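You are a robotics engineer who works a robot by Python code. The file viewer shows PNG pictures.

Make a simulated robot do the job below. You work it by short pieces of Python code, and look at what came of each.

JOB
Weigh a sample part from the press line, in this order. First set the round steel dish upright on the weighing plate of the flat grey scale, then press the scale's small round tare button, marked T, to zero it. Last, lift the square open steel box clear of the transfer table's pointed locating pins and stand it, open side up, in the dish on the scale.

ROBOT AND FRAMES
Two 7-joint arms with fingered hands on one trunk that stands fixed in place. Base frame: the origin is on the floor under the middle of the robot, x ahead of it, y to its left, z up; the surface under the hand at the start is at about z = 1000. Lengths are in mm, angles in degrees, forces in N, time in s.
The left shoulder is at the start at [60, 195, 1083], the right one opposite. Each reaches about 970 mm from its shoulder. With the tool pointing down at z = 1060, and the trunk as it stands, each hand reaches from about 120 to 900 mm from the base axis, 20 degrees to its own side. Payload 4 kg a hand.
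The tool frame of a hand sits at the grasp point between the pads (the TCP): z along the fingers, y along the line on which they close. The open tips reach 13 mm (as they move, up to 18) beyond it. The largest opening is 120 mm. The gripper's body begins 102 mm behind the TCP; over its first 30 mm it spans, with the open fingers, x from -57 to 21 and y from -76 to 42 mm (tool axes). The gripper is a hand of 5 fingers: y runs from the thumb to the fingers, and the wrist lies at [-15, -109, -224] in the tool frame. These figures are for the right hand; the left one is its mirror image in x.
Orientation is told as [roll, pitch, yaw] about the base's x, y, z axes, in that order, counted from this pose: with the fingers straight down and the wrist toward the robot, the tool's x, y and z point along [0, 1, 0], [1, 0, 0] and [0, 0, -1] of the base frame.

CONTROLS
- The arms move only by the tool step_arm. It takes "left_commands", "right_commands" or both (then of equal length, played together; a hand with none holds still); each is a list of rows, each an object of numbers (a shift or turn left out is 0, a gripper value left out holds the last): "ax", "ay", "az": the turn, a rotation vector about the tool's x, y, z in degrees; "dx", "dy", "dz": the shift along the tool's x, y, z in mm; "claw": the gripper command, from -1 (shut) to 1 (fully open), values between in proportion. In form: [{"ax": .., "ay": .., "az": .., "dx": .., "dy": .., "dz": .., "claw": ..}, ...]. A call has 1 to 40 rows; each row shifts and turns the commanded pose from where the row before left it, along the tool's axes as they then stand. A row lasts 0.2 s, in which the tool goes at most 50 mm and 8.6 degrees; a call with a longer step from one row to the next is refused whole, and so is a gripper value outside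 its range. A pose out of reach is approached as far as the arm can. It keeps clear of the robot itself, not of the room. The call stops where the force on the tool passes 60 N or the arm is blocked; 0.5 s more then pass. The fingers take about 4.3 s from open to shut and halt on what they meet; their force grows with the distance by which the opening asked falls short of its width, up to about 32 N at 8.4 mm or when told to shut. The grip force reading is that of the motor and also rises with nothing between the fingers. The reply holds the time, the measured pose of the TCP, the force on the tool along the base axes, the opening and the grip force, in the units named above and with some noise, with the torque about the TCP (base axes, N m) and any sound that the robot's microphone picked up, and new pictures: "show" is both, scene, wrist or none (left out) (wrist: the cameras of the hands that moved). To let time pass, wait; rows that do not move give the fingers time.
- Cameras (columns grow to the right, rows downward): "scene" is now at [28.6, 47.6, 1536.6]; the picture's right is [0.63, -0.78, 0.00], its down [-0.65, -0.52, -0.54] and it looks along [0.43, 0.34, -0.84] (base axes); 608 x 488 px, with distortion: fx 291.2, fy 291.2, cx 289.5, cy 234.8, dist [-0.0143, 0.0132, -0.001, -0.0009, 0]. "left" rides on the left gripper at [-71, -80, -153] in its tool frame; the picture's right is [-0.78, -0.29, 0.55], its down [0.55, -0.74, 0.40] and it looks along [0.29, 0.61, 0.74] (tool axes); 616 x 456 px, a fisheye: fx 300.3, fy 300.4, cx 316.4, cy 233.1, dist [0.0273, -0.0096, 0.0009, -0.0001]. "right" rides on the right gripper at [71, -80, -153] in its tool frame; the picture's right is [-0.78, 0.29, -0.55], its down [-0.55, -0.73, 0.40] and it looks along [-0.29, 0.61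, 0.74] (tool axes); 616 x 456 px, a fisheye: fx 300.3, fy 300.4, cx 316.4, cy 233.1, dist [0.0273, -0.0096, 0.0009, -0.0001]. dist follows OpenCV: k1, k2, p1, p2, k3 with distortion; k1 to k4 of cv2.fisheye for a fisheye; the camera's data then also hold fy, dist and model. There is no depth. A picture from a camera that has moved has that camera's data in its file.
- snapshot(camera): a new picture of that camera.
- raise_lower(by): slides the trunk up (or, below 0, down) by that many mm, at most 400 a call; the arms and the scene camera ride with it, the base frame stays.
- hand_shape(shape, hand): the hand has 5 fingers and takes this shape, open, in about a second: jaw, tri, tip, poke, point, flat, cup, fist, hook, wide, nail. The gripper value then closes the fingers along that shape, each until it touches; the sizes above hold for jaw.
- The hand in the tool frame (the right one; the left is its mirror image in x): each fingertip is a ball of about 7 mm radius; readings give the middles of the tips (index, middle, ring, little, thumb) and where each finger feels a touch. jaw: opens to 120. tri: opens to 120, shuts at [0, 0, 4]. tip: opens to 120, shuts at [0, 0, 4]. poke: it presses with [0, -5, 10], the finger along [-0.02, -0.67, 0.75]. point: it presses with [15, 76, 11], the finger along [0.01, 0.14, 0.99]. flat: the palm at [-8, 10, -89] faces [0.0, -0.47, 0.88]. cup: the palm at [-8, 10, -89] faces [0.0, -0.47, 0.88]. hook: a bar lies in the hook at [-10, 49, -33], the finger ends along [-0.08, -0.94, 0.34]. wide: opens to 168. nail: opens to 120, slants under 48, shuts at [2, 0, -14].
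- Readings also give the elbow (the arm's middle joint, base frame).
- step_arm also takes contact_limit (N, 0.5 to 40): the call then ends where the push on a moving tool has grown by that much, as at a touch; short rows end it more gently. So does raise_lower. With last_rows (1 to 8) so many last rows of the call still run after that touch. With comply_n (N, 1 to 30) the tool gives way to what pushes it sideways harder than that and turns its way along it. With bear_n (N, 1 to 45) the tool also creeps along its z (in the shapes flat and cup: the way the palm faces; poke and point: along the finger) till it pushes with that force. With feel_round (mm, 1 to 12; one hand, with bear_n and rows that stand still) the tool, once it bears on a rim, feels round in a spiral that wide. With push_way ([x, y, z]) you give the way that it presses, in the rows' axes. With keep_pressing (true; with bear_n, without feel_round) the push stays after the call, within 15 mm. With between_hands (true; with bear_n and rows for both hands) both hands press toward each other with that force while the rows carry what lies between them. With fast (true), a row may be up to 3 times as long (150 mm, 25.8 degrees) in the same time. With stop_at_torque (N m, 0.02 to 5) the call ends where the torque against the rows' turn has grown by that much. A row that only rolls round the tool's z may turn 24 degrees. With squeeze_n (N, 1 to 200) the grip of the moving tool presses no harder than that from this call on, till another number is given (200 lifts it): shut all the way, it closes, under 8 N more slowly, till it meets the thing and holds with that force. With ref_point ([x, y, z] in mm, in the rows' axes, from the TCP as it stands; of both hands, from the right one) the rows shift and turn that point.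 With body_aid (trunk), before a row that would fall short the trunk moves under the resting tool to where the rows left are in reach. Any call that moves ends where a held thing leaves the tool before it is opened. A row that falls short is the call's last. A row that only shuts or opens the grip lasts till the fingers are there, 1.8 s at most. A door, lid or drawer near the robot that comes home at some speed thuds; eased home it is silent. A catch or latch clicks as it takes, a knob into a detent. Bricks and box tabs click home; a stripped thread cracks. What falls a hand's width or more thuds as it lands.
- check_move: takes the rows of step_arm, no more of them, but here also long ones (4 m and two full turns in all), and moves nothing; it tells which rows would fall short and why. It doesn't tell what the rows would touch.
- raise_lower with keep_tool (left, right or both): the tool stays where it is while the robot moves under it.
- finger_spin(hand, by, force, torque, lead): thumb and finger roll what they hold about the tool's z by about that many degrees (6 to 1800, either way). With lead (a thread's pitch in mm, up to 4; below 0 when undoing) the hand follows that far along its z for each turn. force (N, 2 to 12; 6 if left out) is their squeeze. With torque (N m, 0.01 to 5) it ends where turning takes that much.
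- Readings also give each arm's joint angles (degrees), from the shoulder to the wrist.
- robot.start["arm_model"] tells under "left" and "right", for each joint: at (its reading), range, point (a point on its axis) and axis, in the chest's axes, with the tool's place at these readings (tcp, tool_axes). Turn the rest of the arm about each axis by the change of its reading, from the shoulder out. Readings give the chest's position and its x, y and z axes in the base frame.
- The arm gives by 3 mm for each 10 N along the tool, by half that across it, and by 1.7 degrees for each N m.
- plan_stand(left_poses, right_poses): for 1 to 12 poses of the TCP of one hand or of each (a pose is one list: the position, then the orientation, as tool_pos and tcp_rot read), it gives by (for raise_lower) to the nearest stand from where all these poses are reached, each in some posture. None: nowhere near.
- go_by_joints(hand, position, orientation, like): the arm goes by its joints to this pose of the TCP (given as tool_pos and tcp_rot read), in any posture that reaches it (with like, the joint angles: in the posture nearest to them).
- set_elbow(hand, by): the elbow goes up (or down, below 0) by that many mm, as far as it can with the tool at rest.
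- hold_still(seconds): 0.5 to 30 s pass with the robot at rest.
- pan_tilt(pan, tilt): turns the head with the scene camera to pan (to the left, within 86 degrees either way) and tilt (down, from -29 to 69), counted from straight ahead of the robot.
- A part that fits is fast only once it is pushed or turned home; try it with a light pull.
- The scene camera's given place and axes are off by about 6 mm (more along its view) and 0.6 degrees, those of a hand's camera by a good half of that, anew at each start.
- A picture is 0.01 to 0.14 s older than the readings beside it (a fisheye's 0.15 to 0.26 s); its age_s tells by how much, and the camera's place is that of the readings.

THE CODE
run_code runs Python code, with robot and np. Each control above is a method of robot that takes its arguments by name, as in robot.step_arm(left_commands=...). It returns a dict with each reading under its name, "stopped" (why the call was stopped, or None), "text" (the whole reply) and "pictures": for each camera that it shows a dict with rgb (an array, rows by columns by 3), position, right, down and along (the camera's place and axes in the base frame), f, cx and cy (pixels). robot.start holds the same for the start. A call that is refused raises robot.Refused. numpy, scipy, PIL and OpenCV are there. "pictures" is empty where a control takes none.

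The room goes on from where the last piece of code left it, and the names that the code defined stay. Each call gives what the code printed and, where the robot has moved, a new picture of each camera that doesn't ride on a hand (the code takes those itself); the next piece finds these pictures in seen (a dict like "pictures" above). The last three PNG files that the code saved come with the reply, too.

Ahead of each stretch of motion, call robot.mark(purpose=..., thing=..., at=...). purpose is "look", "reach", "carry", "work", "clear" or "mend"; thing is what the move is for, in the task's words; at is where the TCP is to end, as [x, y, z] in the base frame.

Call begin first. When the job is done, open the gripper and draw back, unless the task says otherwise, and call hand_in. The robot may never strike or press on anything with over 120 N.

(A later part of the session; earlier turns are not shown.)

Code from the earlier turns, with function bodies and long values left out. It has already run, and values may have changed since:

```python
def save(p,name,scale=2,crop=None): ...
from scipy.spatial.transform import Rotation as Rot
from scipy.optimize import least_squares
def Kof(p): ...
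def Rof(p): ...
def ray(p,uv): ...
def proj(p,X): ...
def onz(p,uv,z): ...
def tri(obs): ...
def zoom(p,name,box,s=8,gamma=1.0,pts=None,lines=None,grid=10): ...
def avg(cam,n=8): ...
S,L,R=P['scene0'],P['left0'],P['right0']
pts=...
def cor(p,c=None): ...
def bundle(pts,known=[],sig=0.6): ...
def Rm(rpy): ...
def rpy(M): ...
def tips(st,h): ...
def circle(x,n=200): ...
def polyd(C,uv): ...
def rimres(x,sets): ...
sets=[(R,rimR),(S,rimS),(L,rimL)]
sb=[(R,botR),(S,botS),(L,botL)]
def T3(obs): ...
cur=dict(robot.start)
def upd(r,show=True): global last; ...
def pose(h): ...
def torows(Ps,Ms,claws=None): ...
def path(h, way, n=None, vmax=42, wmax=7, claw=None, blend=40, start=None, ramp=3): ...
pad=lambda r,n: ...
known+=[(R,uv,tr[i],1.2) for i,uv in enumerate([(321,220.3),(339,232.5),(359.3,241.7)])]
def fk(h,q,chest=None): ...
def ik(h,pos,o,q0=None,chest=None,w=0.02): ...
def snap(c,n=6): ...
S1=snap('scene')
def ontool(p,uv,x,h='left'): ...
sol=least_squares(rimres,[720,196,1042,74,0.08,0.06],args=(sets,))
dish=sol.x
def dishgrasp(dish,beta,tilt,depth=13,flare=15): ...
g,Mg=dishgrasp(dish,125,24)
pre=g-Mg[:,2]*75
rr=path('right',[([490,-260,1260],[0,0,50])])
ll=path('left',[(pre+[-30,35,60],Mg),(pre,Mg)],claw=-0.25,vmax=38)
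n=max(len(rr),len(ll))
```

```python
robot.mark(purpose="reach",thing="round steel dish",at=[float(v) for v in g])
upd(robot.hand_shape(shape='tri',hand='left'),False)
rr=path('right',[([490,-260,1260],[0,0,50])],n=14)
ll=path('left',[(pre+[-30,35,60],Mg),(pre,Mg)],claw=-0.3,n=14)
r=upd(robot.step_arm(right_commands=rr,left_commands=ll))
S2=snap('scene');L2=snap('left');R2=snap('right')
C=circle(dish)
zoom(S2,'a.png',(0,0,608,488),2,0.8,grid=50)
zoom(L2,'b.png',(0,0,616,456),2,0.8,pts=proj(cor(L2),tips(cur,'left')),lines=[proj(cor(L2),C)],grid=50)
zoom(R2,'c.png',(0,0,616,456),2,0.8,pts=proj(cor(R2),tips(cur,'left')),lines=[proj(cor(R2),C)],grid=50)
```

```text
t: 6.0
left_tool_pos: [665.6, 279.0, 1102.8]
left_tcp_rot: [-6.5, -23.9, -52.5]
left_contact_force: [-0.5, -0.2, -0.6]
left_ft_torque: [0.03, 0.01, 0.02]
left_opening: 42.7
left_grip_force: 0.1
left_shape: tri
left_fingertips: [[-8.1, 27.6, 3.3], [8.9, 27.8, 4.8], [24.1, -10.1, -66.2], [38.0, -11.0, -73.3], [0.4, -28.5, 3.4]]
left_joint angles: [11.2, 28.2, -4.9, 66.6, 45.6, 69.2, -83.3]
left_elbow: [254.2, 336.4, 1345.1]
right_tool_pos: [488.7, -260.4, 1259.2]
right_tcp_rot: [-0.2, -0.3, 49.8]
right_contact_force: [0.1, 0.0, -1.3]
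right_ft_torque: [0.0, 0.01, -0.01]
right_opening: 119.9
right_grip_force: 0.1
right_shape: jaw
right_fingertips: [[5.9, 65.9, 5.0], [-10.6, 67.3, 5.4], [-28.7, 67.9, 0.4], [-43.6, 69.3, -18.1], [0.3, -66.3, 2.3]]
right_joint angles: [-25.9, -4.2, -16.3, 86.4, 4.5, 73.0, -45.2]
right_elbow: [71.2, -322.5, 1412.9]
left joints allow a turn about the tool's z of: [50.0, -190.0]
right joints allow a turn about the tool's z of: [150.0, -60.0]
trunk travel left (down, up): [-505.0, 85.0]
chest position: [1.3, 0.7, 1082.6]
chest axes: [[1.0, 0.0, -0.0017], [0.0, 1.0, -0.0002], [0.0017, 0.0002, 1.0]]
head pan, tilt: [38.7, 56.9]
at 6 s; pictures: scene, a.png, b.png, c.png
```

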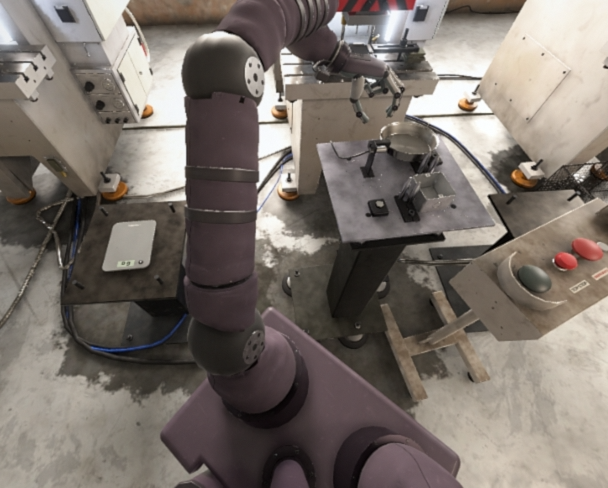

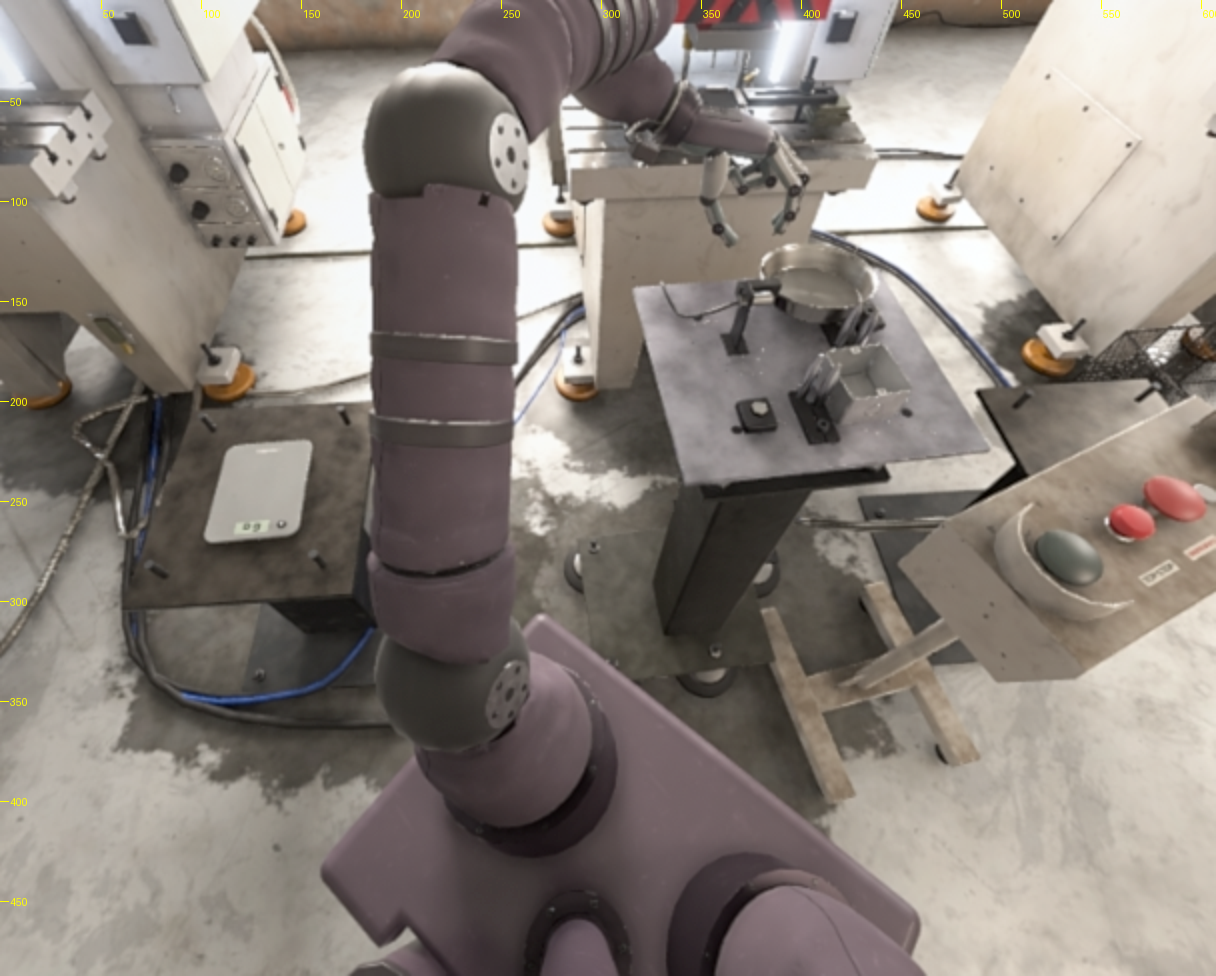

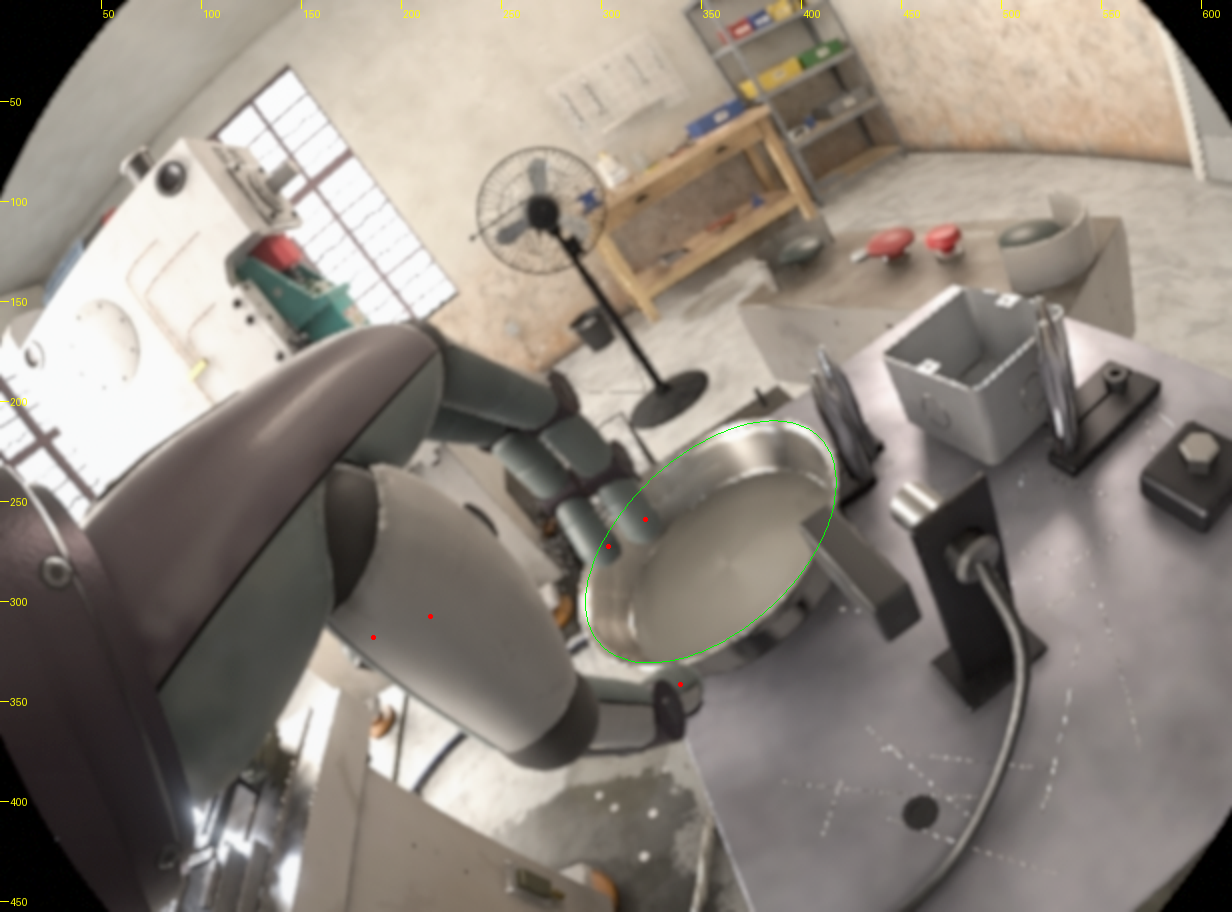

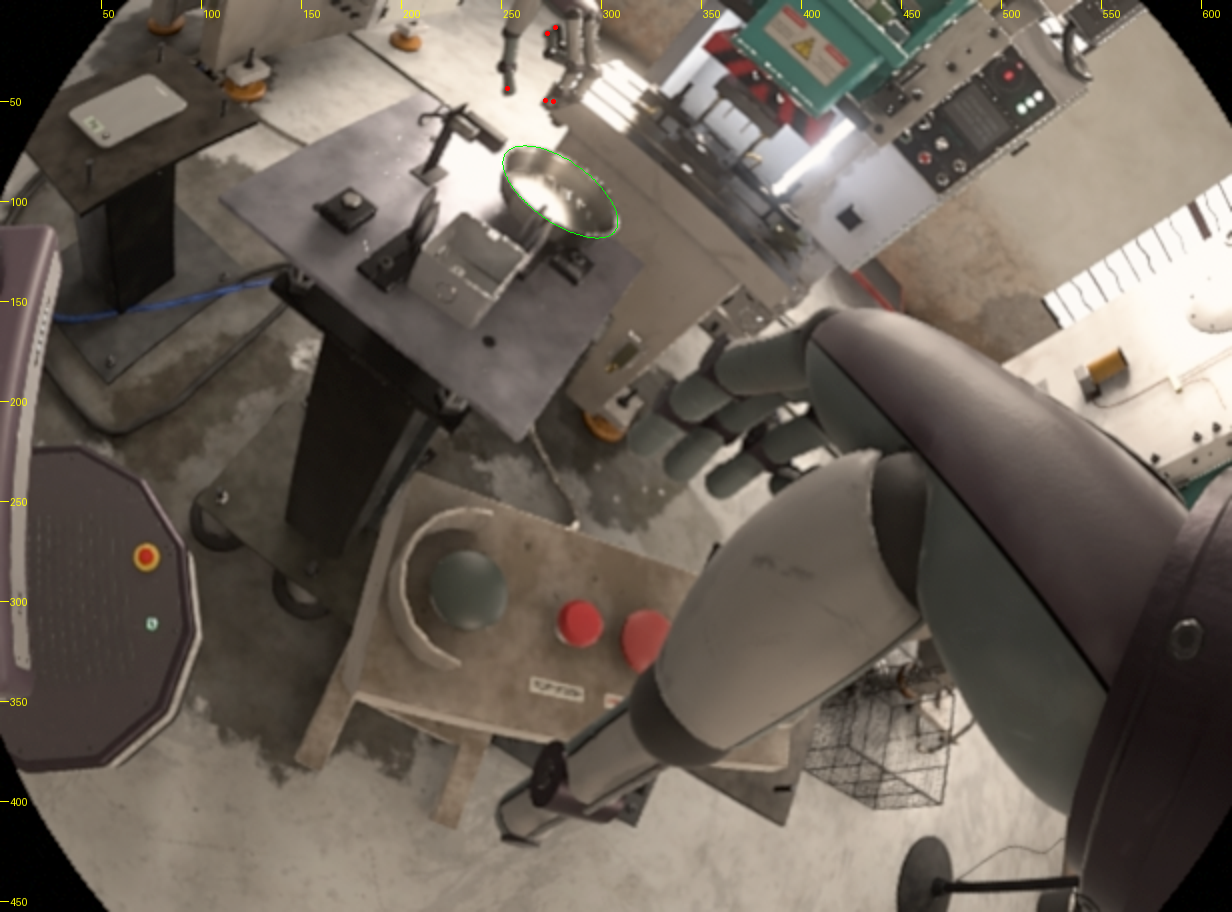

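```python
zoom(L2,'a.png',(275,195,435,355),6,0.8)
zoom(S2,'b.png',(60,195,190,310),8,0.8)
zoom(R2,'c.png',(10,15,140,115),8,0.7)
```

```text
at 6 s; pictures: a.png, b.png, c.png
```

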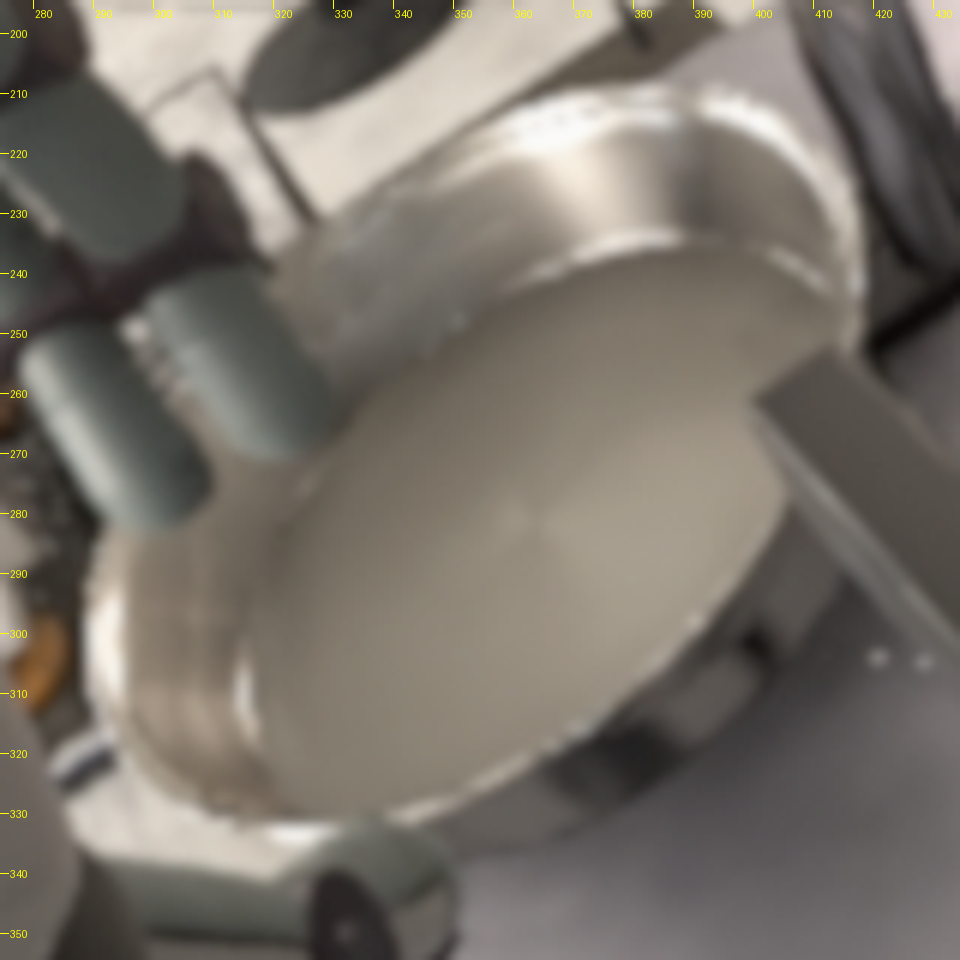

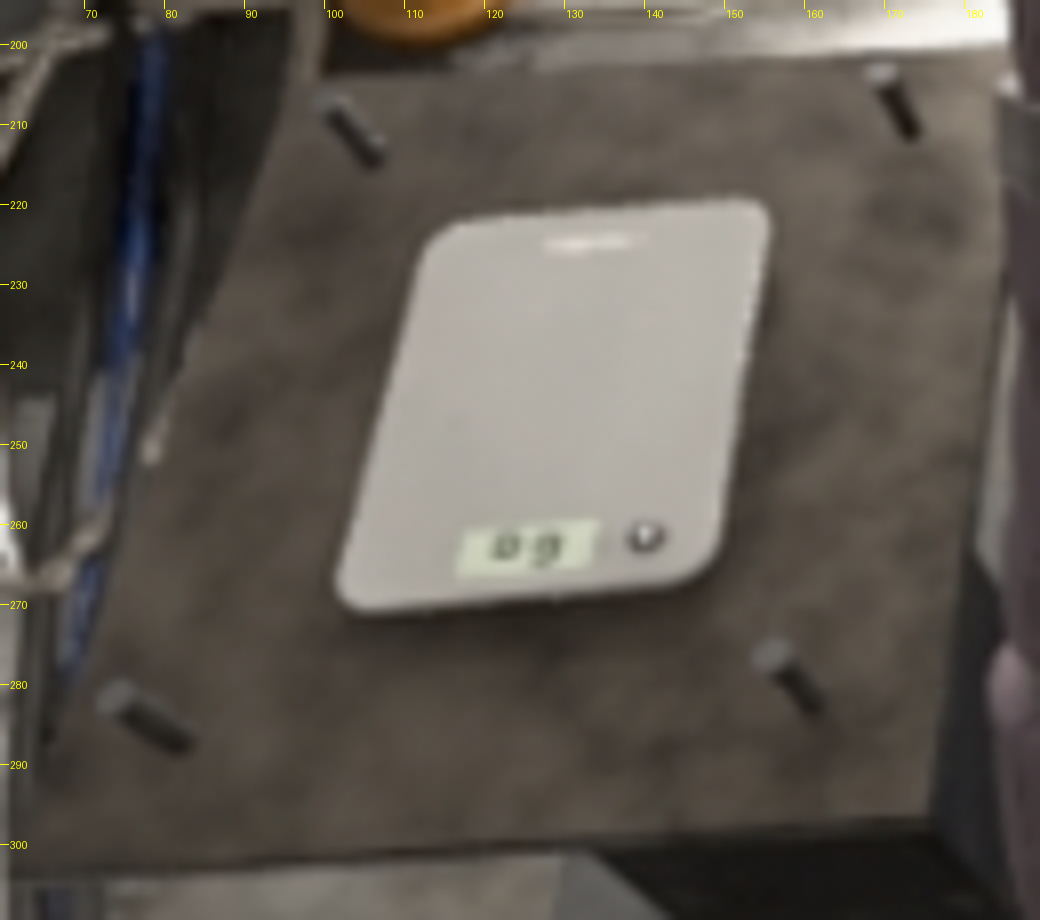

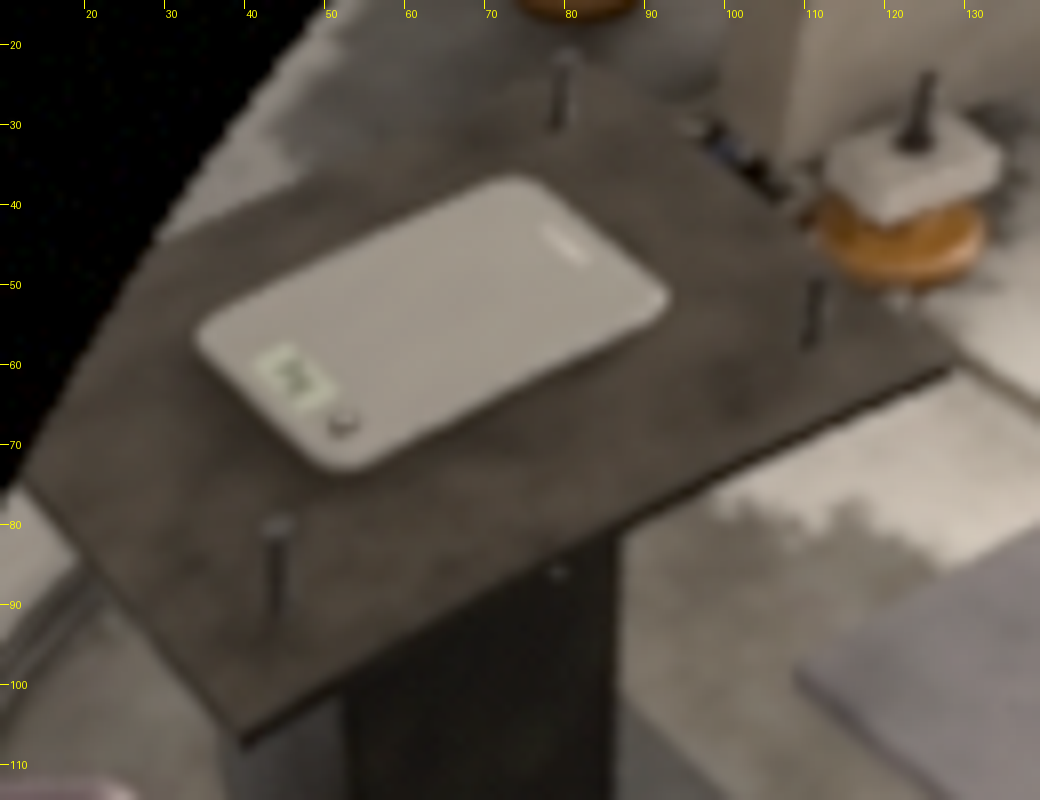

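```python
zoom(L2,'a.png',(400,130,616,270),5,0.8)
zoom(R2,'b.png',(160,30,320,180),6,0.7,pts=proj(cor(R2),tips(cur,'left')))
zoom(S2,'c.png',(330,60,460,190),7,0.8,pts=proj(cor(S2),tips(cur,'left')))
```

```text
at 6 s; pictures: a.png, b.png, c.png
```

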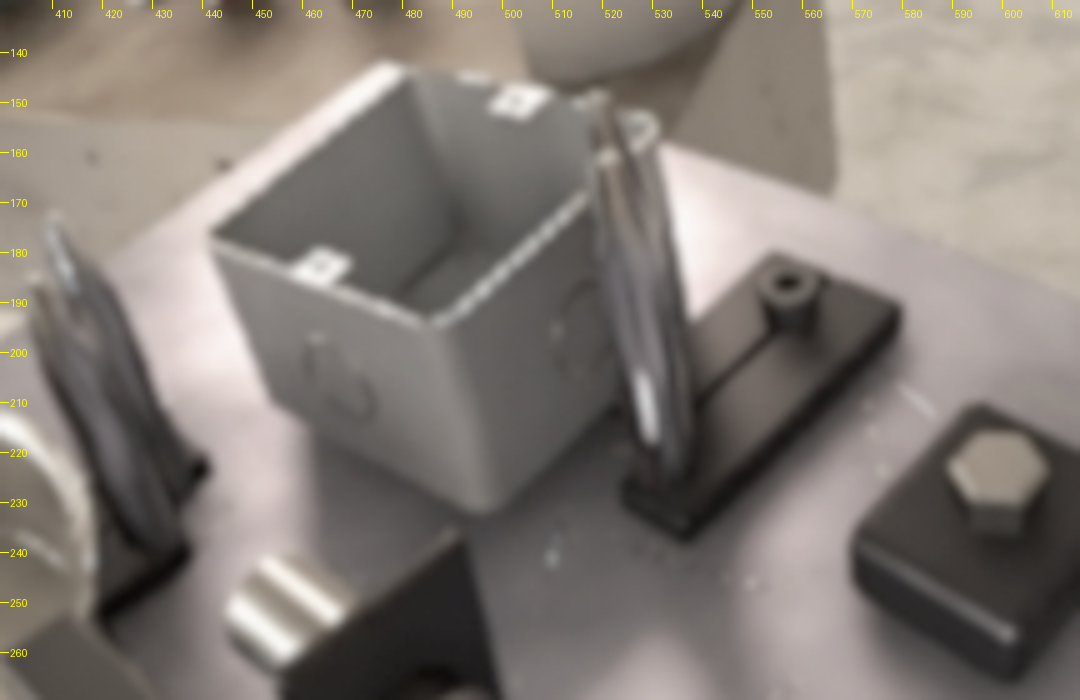

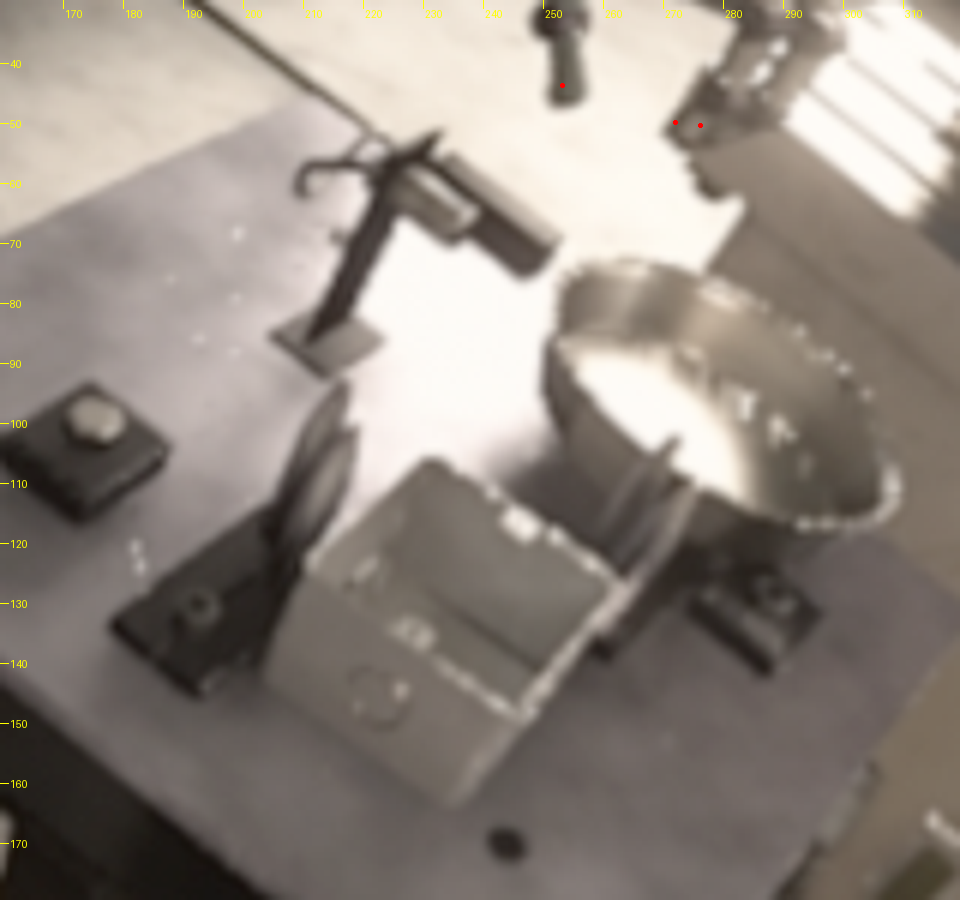

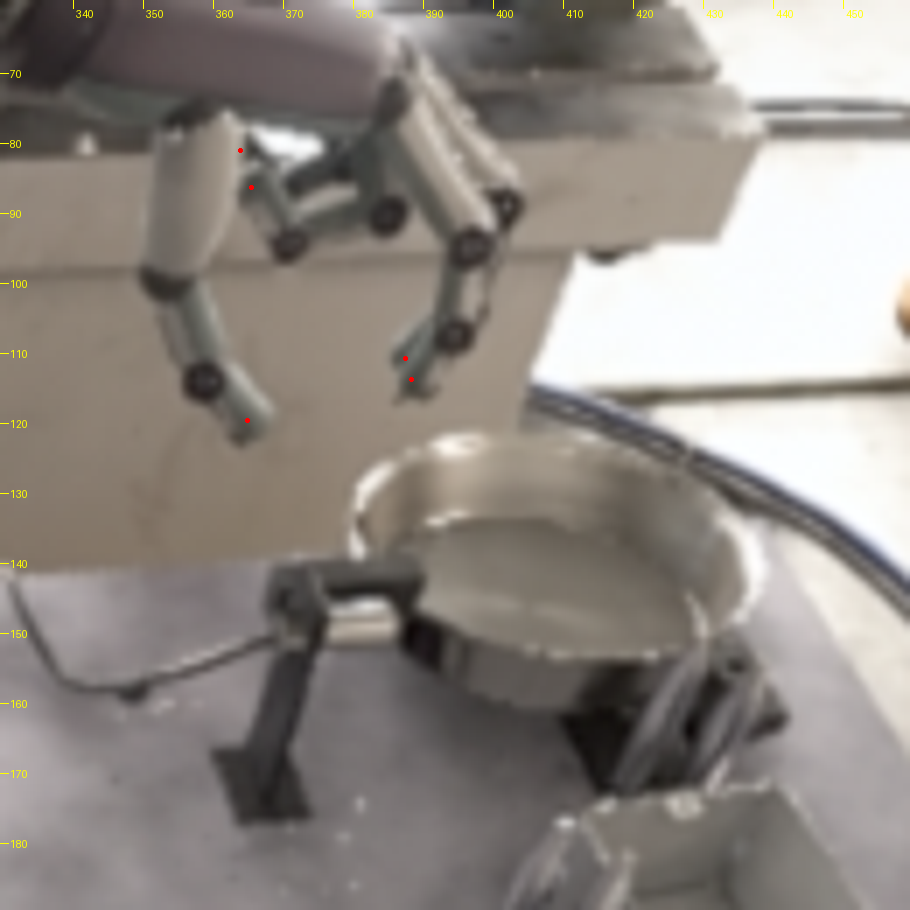

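```python
pts['tabfar']+=[(L2,(463.8,182.7)),(R2,(246.3,116.7))]
pts['tabnear']+=[(L2,(503,149.7)),(R2,(228.5,134.8))]
pts['c_farleft']+=[(L2,(486,195.5)),(R2,(231.5,105))]
pts['c_farright']+=[(L2,(441,177)),(R2,(264,127.5))]
pts['c_nearright']+=[(L2,(477.5,141.5)),(R2,(246.5,149.5))]
pts['c_nearleft']+=[(L2,(531.5,153)),(R2,(210,124))]
pts['hex']+=[(L2,(599,223)),(R2,(175.5,98.8))]
pts['bolt']+=[(L2,(557,186)),(R2,(192.8,130))]
pts['hole']=[(R,(103,209.5)),(L,(452.5,142.7)),(L2,(459.8,406)),(S2,(348.7,158.3))]
pts['hole2']=[(S,(453.3,206)),(R2,(244,170.3))]
pts['pinA']+=[(L2,(406.5,185)),(R2,(272,103))]
pts['pinB']+=[(L2,(410.3,173)),(R2,(275,109.5))]
pts['pinC']+=[(L2,(521,161)),(R2,(216,93.5))]
pts['pinD']+=[(L2,(519,149)),(R2,(218.5,101))]
pts['dishc']=[(L2,(364,281.5)),(R,(212.5,185))]
pts['btn']=[(S2,(140.1,261.4)),(R2,(52.3,67.4))]
pts['peg1']=[(S2,(169.6,203.5)),(R2,(111.8,48.5)),(L,(327.3,430))]
pts['peg2']=[(S2,(156,276.3)),(R2,(44,80.3))]
pts['peg3']=[(S2,(100.5,207.3)),(R2,(80.2,21.7))]
pts['logo']=[(S2,(133.5,224.8)),(R2,(80,45))]
pts['disp']=[(S2,(125.4,263)),(R2,(46.5,61.8))]
t2=tips(S2['st'],'left')
known+=[(S2,(365,119.5),t2[4],.8),(S2,(388.8,113.7),t2[0],.8),(R2,(253.7,43.7),t2[4],.8)]
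X=bundle(pts,known)
rimL2=[(291,300),(293,286),(330,233),(350,221),(368,213),(385,210.5),(400,213.5),(411,223),(416,235),(416.5,247),(403,281),(390,298),(371,316),(355,325.5),(342,330),(323,332.5),(308,329),(297,319)]
rimR2=[(253,78),(258,73.5),(268,74),(280,78),(293,85),(304,96),(308.5,108),(305,115.5),(294,116.8),(280,112),(262,100),(253,87)]
sets2=sets+[(L2,rimL2),(R2,rimR2)]
sol=least_squares(rimres,dish,args=(sets2,));print(sol.x,np.std(sol.fun));dish=sol.x
botL2=[(315,310),(317,290),(326,274),(351,248),(365,238.5),(382,234),(400,236),(411,242)]
s3=least_squares(lambda x:rimres(np.r_[x,dish[4:]],sb+[(L2,botL2)]),[718,193,1010,65]);print(s3.x,np.std(s3.fun))
zs=(X['logo'][2]+X['disp'][2])/2
sc=onz(cor(S2),[(156.3,218.7),(112.7,222.3),(100.3,271.3),(148.7,267)],zs);print(sc,np.linalg.norm(sc-np.roll(sc,1,0),axis=1),sc.mean(0))
```

```text
tabfar [ 616.38   99.03 1049.3 ] [[-0.0, -0.1], [0.0, -0.2], [-0.2, 0.0], [0.2, -0.1], [-0.1, 0.2]]
tabnear [ 574.09   49.24 1049.39] [[-0.1, 0.2], [-0.1, -0.2], [-0.1, -0.3], [0.2, -0.1], [0.0, 0.2]]
c_farleft [ 592.19  125.11 1048.64] [[-0.3, 0.1], [-0.2, -0.7], [1.1, 0.4], [-0.0, -0.3], [0.5, 0.3]]
c_farright [ 646.51   77.93 1049.06] [[0.3, -0.0], [-0.2, 0.2], [-0.1, 0.7], [-1.0, -0.5], [-1.2, 0.2]]
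c_nearright [ 601.05   21.63 1049.72] [[1.2, -0.5], [0.8, -0.5], [-0.5, -0.4], [3.4, 1.0], [-0.7, -0.3]]
c_nearleft [ 543.42   69.43 1049.92] [[-0.3, -0.4], [0.3, 0.0], [0.3, -0.3], [0.2, 0.4], [0.1, -0.0]]
hex [ 491.9   149.82 1022.25] [[-0.1, -0.0], [-0.3, -0.2], [-0.1, 0.1], [-0.2, -0.3], [-0.4, 0.5]]
hole [598.35 295.89 997.59] [[-0.3, -0.3], [-0.3, 0.8], [-0.1, -0.6], [-0.2, 0.4]]
tableFL [592.49 398.24 996.97] [[-0.3, 0.2], [-0.0, 0.3], [-0.4, -0.4]]
tableNL [367.33 164.88 993.12] [[-1.1, -0.4], [0.5, 0.1]]
pinA [ 664.85  124.06 1074.88] [[-0.0, 0.4], [0.3, -0.4], [-0.0, 0.4], [0.6, -0.6]]
pinB [ 665.29  103.67 1076.12] [[-0.4, 0.2], [0.0, -0.0], [-0.1, -0.1], [0.4, 0.1]]
pinC [ 553.44  121.63 1075.06] [[-0.2, 0.2], [0.1, 0.1], [0.3, 0.6], [0.0, 0.1], [1.4, -0.5]]
pinD [ 553.9   100.65 1075.18] [[-0.6, -0.0], [0.3, 0.1], [0.2, 0.0], [-0.1, -0.2], [0.4, 0.3]]
bolt [ 522.76   82.41 1015.43] [[-0.0, -0.2], [-0.2, -0.0], [-0.1, -0.2], [0.0, -0.2], [-0.4, 0.4]]
hole2 [ 616.26   12.41 1000.74] [[0.0, -0.1], [-0.1, 0.1]]
dishc [ 718.77  193.94 1015.18] [[0.3, 0.1], [0.2, -0.4]]
btn [ 81.24 807.46 558.57] [[-0.0, -0.0], [-0.0, 0.0]]
peg1 [321.63 915.78 589.74] [[0.2, 0.3], [0.1, -0.2], [-0.1, 0.1]]
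peg2 [ 78.9  687.75 592.22] [[-0.0, -0.1], [-0.1, 0.1]]
peg3 [ 129.57 1125.55  587.18] [[-0.0, 0.0], [0.0, -0.0]]
logo [167.18 972.34 557.64] [[0.0, -0.1], [-0.1, 0.1]]
disp [ 42.78 848.4  554.98] [[-0.0, -0.2], [-0.2, 0.2]]
{'scene': array([-3.52, -1.27, -5.62,  0.12,  0.43, -0.31]), 'left': array([ 1.18,  0.84, -1.02, -0.11,  0.36,  0.14]), 'right': array([ 3.91,  0.14,  5.69, -0.03,  0.15, -0.16])}
[ 721.11  196.26 1043.79   73.79    0.07    0.07] 0.6462239317833661
[ 719.43  193.56 1017.49   62.85] 0.6162033000845851
[[ 245.61  926.06  556.31]
 [ 120.58 1050.61  556.31]
 [ -36.79  888.78  556.31]
 [  87.25  764.15  556.31]] [226.48 176.48 225.73 175.83] [104.16 907.4  556.31]
at 6 s; pictures: none, as the robot has not moved
```

```python
d2=dish.copy();d2[3]=72.7
g,Mg=dishgrasp(d2,125,24,depth=12.5);g=g+1.6*Mg[:,0];print(g,rpy(Mg))
robot.mark(purpose="reach",thing="round steel dish",at=[float(v) for v in g])
r=upd(robot.step_arm(left_commands=path('left',[(g,Mg)],vmax=18,claw=-0.55,ramp=2)))
S3=snap('scene');L3=snap('left');R3=snap('right')
C=circle(dish)
zoom(S3,'a.png',(330,70,460,190),7,0.8,pts=proj(cor(S3),tips(cur,'left')))
zoom(L3,'b.png',(220,130,480,400),4,0.8,pts=proj(cor(L3),tips(cur,'left')),lines=[proj(cor(L3),C)],grid=20)
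```

```text
[ 679.9   252.64 1033.88] [ -6.43 -24.81 -52.29]
t: 8.0
left_tool_pos: [680.9, 254.2, 1034.8]
left_tcp_rot: [-6.2, -24.8, -52.3]
left_contact_force: [0.4, 0.4, -0.2]
left_ft_torque: [0.01, 0.02, 0.02]
left_opening: 24.3
left_grip_force: 0.0
left_shape: tri
left_fingertips: [[-9.2, 21.4, 5.1], [9.0, 21.2, 5.0], [24.1, -10.1, -66.2], [37.3, -11.8, -73.4], [0.4, -20.2, 4.1]]
left_joint angles: [12.6, 32.6, -3.1, 71.5, 48.9, 62.2, -90.9]
left_elbow: [275.3, 336.5, 1326.9]
right_tool_pos: [488.6, -260.4, 1259.1]
right_tcp_rot: [-0.2, -0.3, 49.8]
right_contact_force: [-0.2, 0.0, 0.7]
right_ft_torque: [0.01, 0.0, 0.01]
right_opening: 119.9
right_grip_force: 0.1
right_shape: jaw
right_fingertips: [[5.9, 65.9, 5.0], [-10.6, 67.3, 5.4], [-28.7, 67.9, 0.4], [-43.6, 69.3, -18.1], [0.3, -66.3, 2.3]]
right_joint angles: [-25.9, -4.2, -16.3, 86.5, 4.4, 73.0, -45.1]
right_elbow: [71.2, -322.5, 1412.9]
left joints allow a turn about the tool's z of: [70.0, -200.0]
trunk travel left (down, up): [-505.0, 85.0]
chest position: [1.4, 0.7, 1082.6]
chest axes: [[1.0, 0.0, -0.0018], [0.0, 1.0, -0.0002], [0.0018, 0.0002, 1.0]]
head pan, tilt: [38.7, 56.9]
at 8 s; pictures: scene, a.png, b.png
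```

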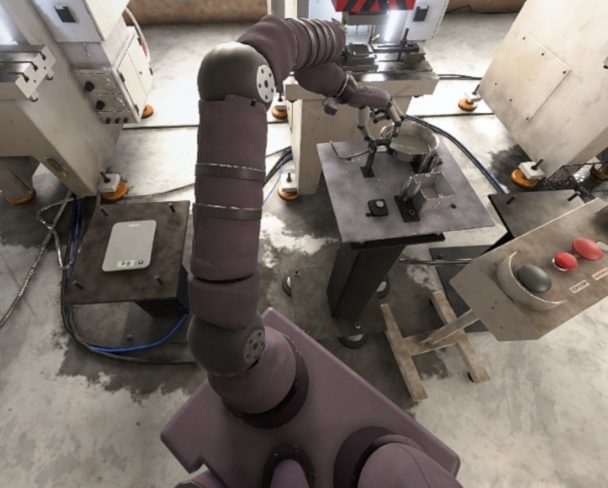

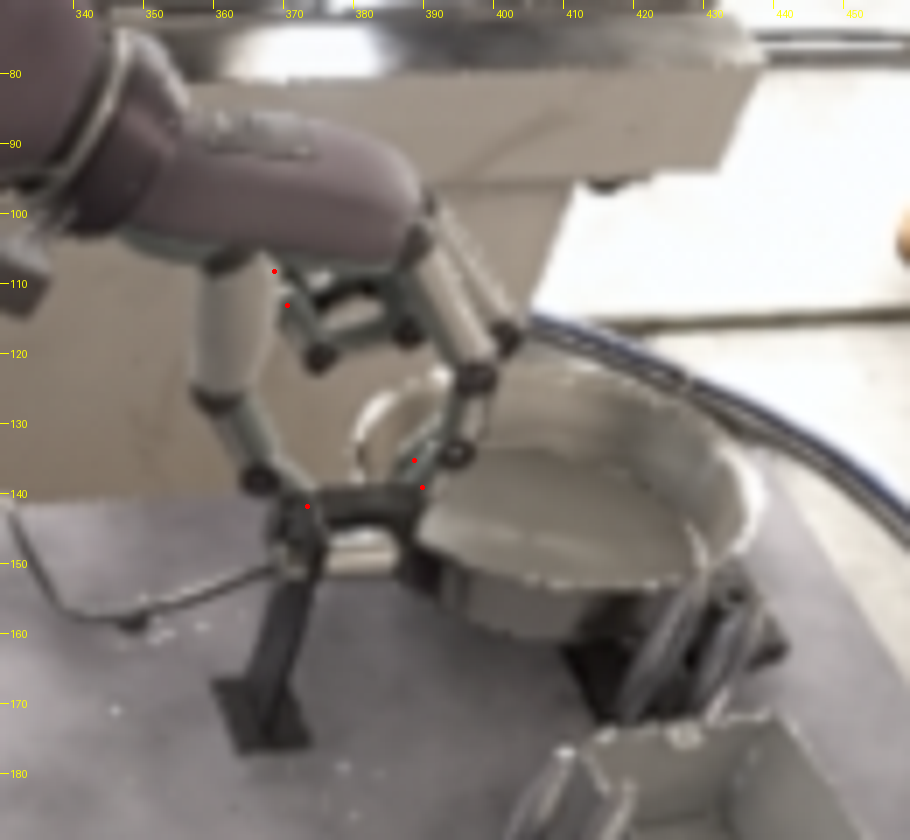

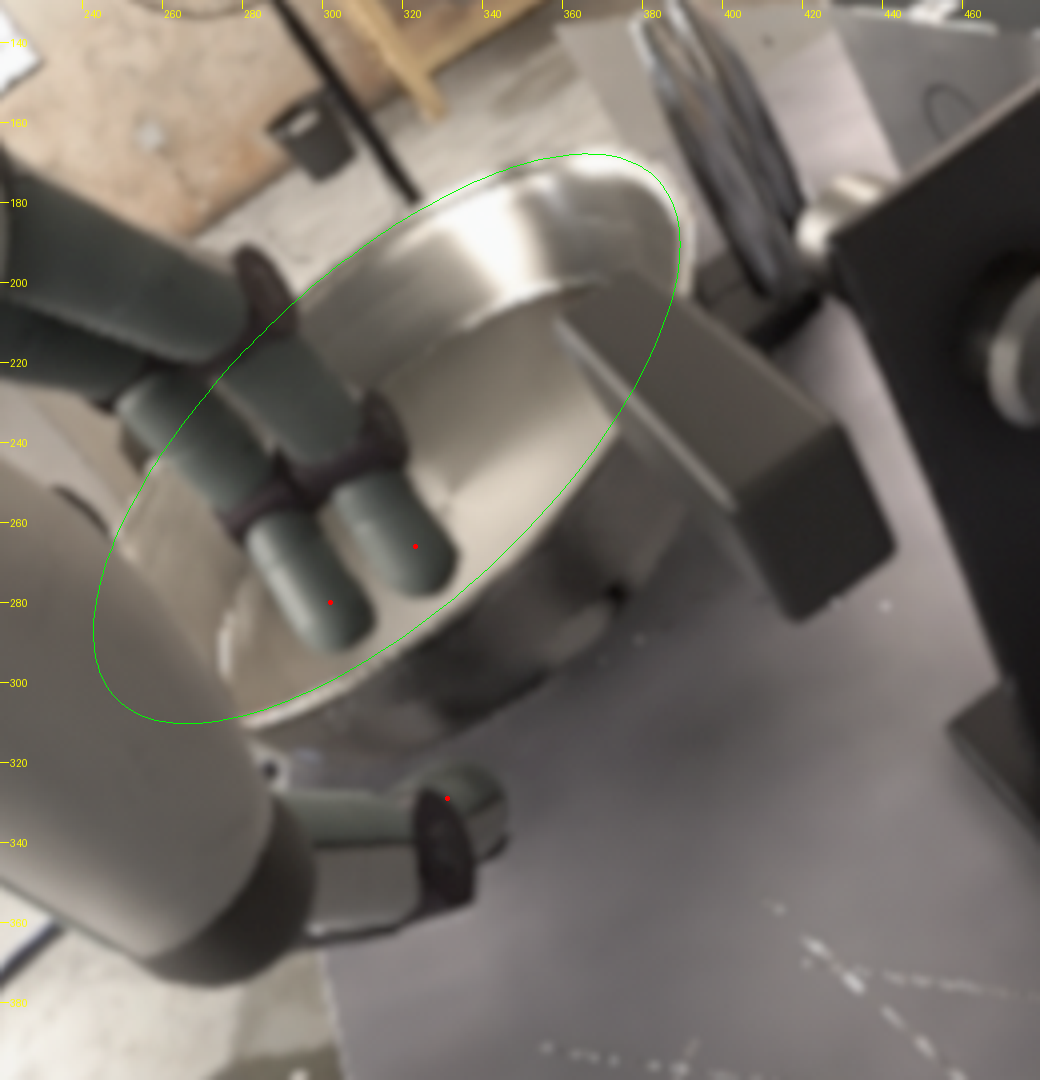

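```python
r=upd(robot.step_arm(left_commands=[{'dz':1.5,'dy':0.5,'claw':-1},{'claw':-1},{'claw':-1},{'claw':-1}]))
S4=snap('scene');L4=snap('left');R4=snap('right')
zoom(S4,'a.png',(330,70,460,190),7,0.8,pts=proj(cor(S4),tips(cur,'left')),lines=[proj(cor(S4),C)])
zoom(L4,'b.png',(220,130,480,400),4,0.8,pts=proj(cor(L4),tips(cur,'left')),lines=[proj(cor(L4),C)],grid=20)
zoom(R4,'c.png',(200,30,330,150),7,0.8,pts=proj(cor(R4),tips(cur,'left')),lines=[proj(cor(R4),C)])
```

```text
t: 9.4
left_tool_pos: [682.4, 252.8, 1033.2]
left_tcp_rot: [-6.2, -24.8, -52.2]
left_contact_force: [-0.7, -0.9, -0.6]
left_mean force: [-0.5, 0.07, 0.19]
left_ft_torque: [-0.02, 0.03, 0.02]
left_opening: 0.0
left_grip_force: 32.2
left_shape: tri
left_fingertips: [[-8.9, 6.2, 5.9], [8.8, 6.0, 4.3], [24.3, -9.5, -68.1], [37.3, -11.2, -75.2], [-0.1, -6.0, 4.1]]
left_touch: [[-8.7, 0.6, 4.8], [8.9, 2.1, 3.8], -, -, [-0.1, -0.4, 4.2]]
left_joint angles: [12.5, 32.7, -3.1, 71.5, 48.9, 62.0, -90.9]
left_elbow: [274.3, 338.2, 1326.7]
right_tool_pos: [488.7, -260.4, 1259.1]
right_tcp_rot: [-0.2, -0.3, 49.9]
right_contact_force: [0.5, 0.1, 0.4]
right_mean force: [-0.01, -0.32, -0.01]
right_ft_torque: [0.0, 0.0, 0.05]
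right_opening: 119.9
right_grip_force: 0.0
right_shape: jaw
right_fingertips: [[5.9, 65.9, 5.0], [-10.6, 67.3, 5.4], [-28.7, 67.9, 0.4], [-43.6, 69.3, -18.1], [0.3, -66.3, 2.3]]
right_joint angles: [-25.9, -4.2, -16.3, 86.4, 4.4, 73.0, -45.2]
right_elbow: [71.2, -322.5, 1412.9]
left joints allow a turn about the tool's z of: [70.0, -200.0]
trunk travel left (down, up): [-505.0, 85.0]
chest position: [1.3, 0.7, 1082.6]
chest axes: [[1.0, 0.0, -0.0018], [0.0, 1.0, -0.0002], [0.0018, 0.0002, 1.0]]
head pan, tilt: [38.7, 56.9]
at 9 s; pictures: scene, a.png, b.png, c.png
```

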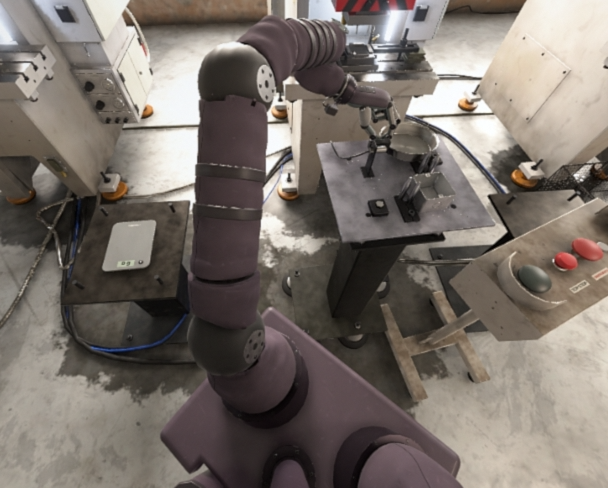

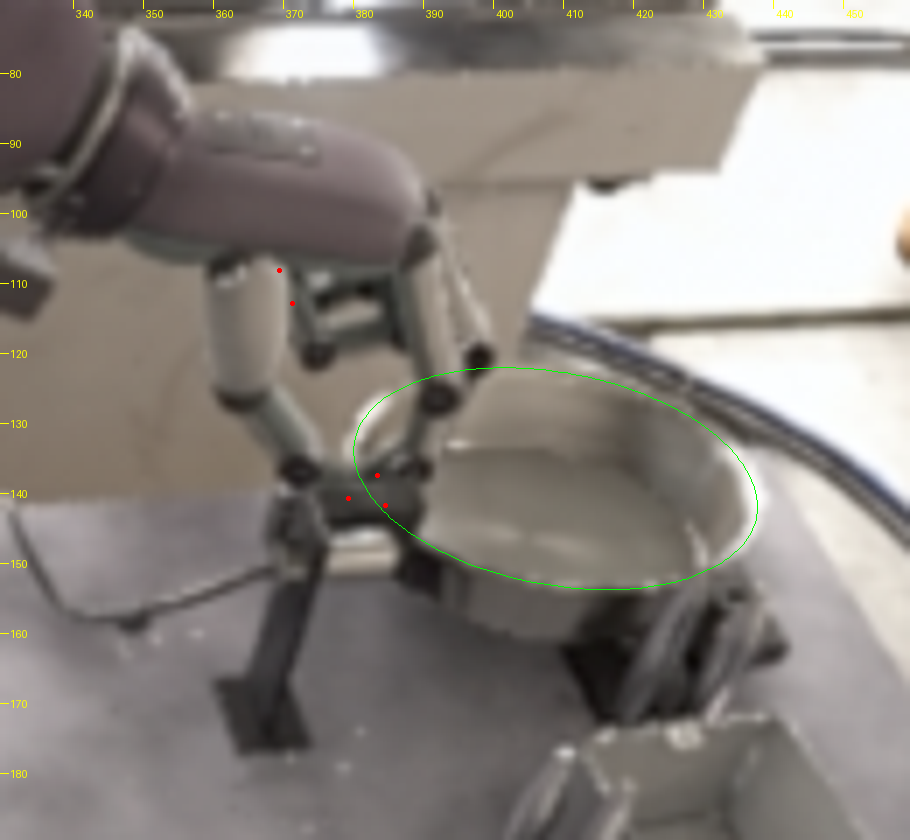

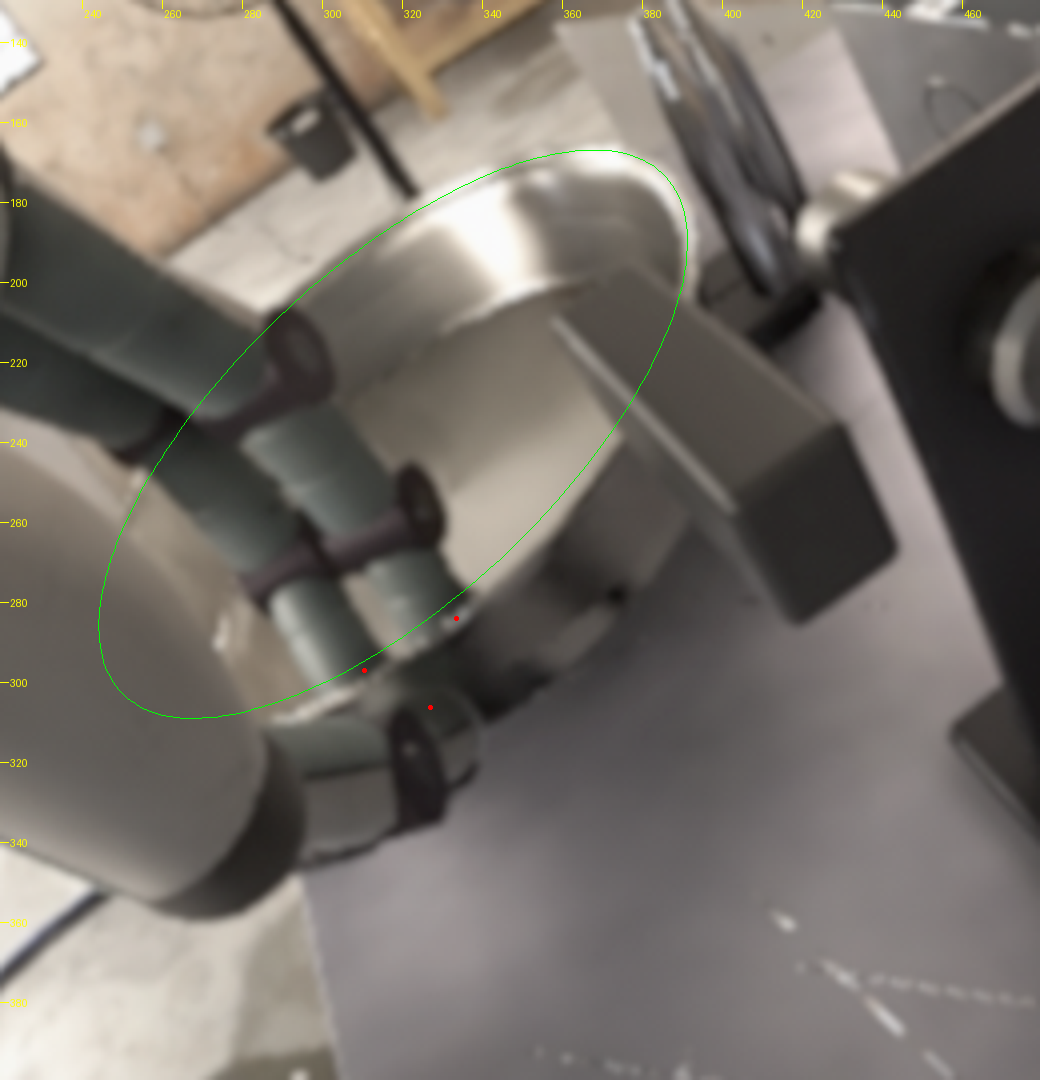

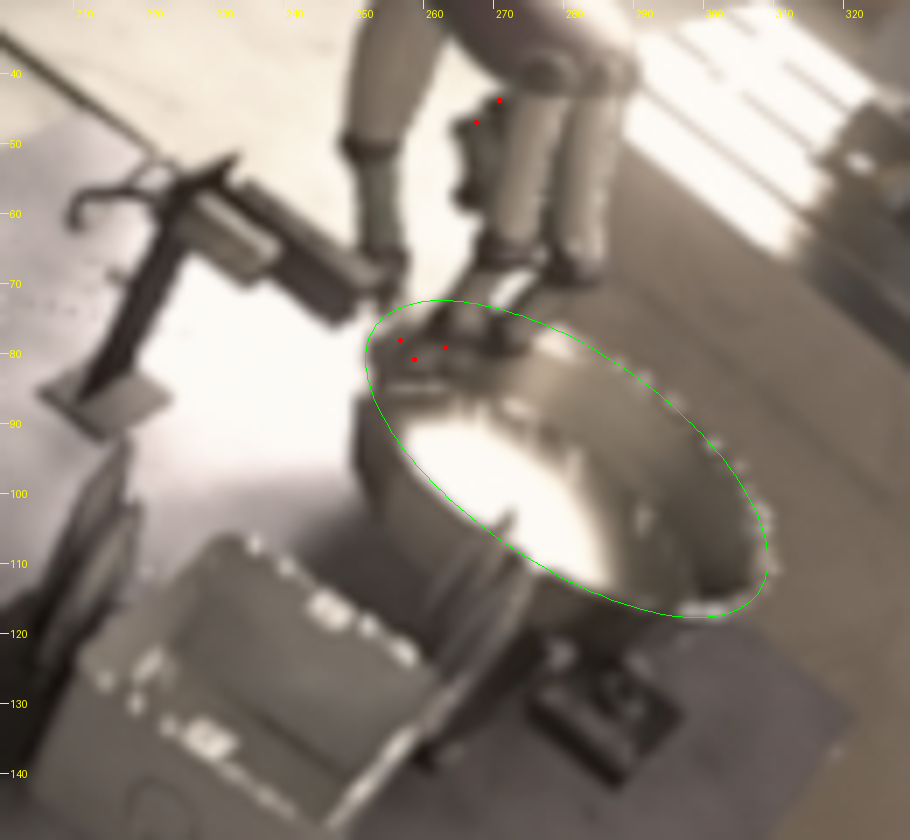

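```python
p0,M0=pose('left')
nd=np.array([dish[4],dish[5],1.]);nd/=np.linalg.norm(nd)
dc_t=M0.T@(dish[:3]-p0);dn_t=M0.T@nd;print(dc_t,dn_t)
def align(a,b):
    v=np.cross(a,b);return Rot.from_rotvec(v/np.linalg.norm(v)*np.arctan2(np.linalg.norm(v),a@b)).as_matrix()
Ml=align(nd,np.array([0,0,1.]))@M0;print(rpy(Ml))
robot.mark(purpose="carry",thing="round steel dish",at=[115,855,580])
r=upd(robot.step_arm(left_commands=path('left',[(p0+[8,4,25],M0),(p0+[18,20,115],Ml)],vmax=18,blend=12,claw=-1)+[{'dx':0.}]*2))
S5=snap('scene');L5=snap('left');R5=snap('right')
def dishnow():
    p,M=pose('left');n=M@dn_t;return np.r_[p+M@dc_t,73.8,n[0]/n[2],n[1]/n[2]]
C=circle(dishnow())
zoom(S5,'a.png',(330,30,460,150),7,0.8,lines=[proj(cor(S5),C)])
zoom(L5,'b.png',(220,130,480,400),4,0.8,lines=[proj(cor(L5),C)],grid=20)
zoom(R5,'c.png',(230,0,360,120),7,0.8,lines=[proj(cor(R5),C)])
```

```text
[-1.99 66.53 19.41] [ 0.    0.41 -0.91]
[  0.23 -24.   -54.86]
t: 11.9
left_tool_pos: [697.9, 274.0, 1148.2]
left_tcp_rot: [-0.2, -24.3, -54.8]
left_contact_force: [-0.2, 0.8, -3.3]
left_mean force: [0.53, 0.22, -2.76]
left_ft_torque: [0.15, 0.08, 0.01]
left_opening: 0.0
left_grip_force: 32.1
left_shape: tri
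left_fingertips: [[-8.8, 6.4, 5.7], [8.0, 8.4, 6.1], [24.5, -5.7, -78.5], [38.6, -6.6, -84.1], [0.8, -2.4, 2.6]]
left_touch: [[-9.2, 3.2, 4.4], [7.3, 5.9, 4.1], -, -, [0.3, 0.3, 4.8]]
left_joint angles: [8.8, 29.2, -3.2, 59.2, 41.9, 68.1, -80.3]
left_elbow: [263.3, 322.9, 1346.2]
right_tool_pos: [488.7, -260.3, 1259.1]
right_tcp_rot: [-0.2, -0.3, 49.9]
right_contact_force: [0.0, 0.1, 0.6]
right_mean force: [-0.03, -0.12, 0.44]
right_ft_torque: [0.01, 0.03, 0.01]
right_opening: 119.9
right_grip_force: 0.1
right_shape: jaw
right_fingertips: [[5.9, 65.9, 5.0], [-10.6, 67.3, 5.4], [-28.7, 67.9, 0.4], [-43.6, 69.3, -18.1], [0.3, -66.3, 2.3]]
right_joint angles: [-25.9, -4.2, -16.2, 86.5, 4.4, 73.0, -45.1]
right_elbow: [71.2, -322.5, 1412.9]
left joints allow a turn about the tool's z of: [40.0, -180.0]
trunk travel left (down, up): [-505.0, 85.0]
chest position: [1.5, 0.7, 1082.6]
chest axes: [[1.0, 0.0, -0.002], [0.0, 1.0, -0.0002], [0.002, 0.0002, 1.0]]
head pan, tilt: [38.7, 56.9]
at 12 s; pictures: scene, a.png, b.png, c.png
```

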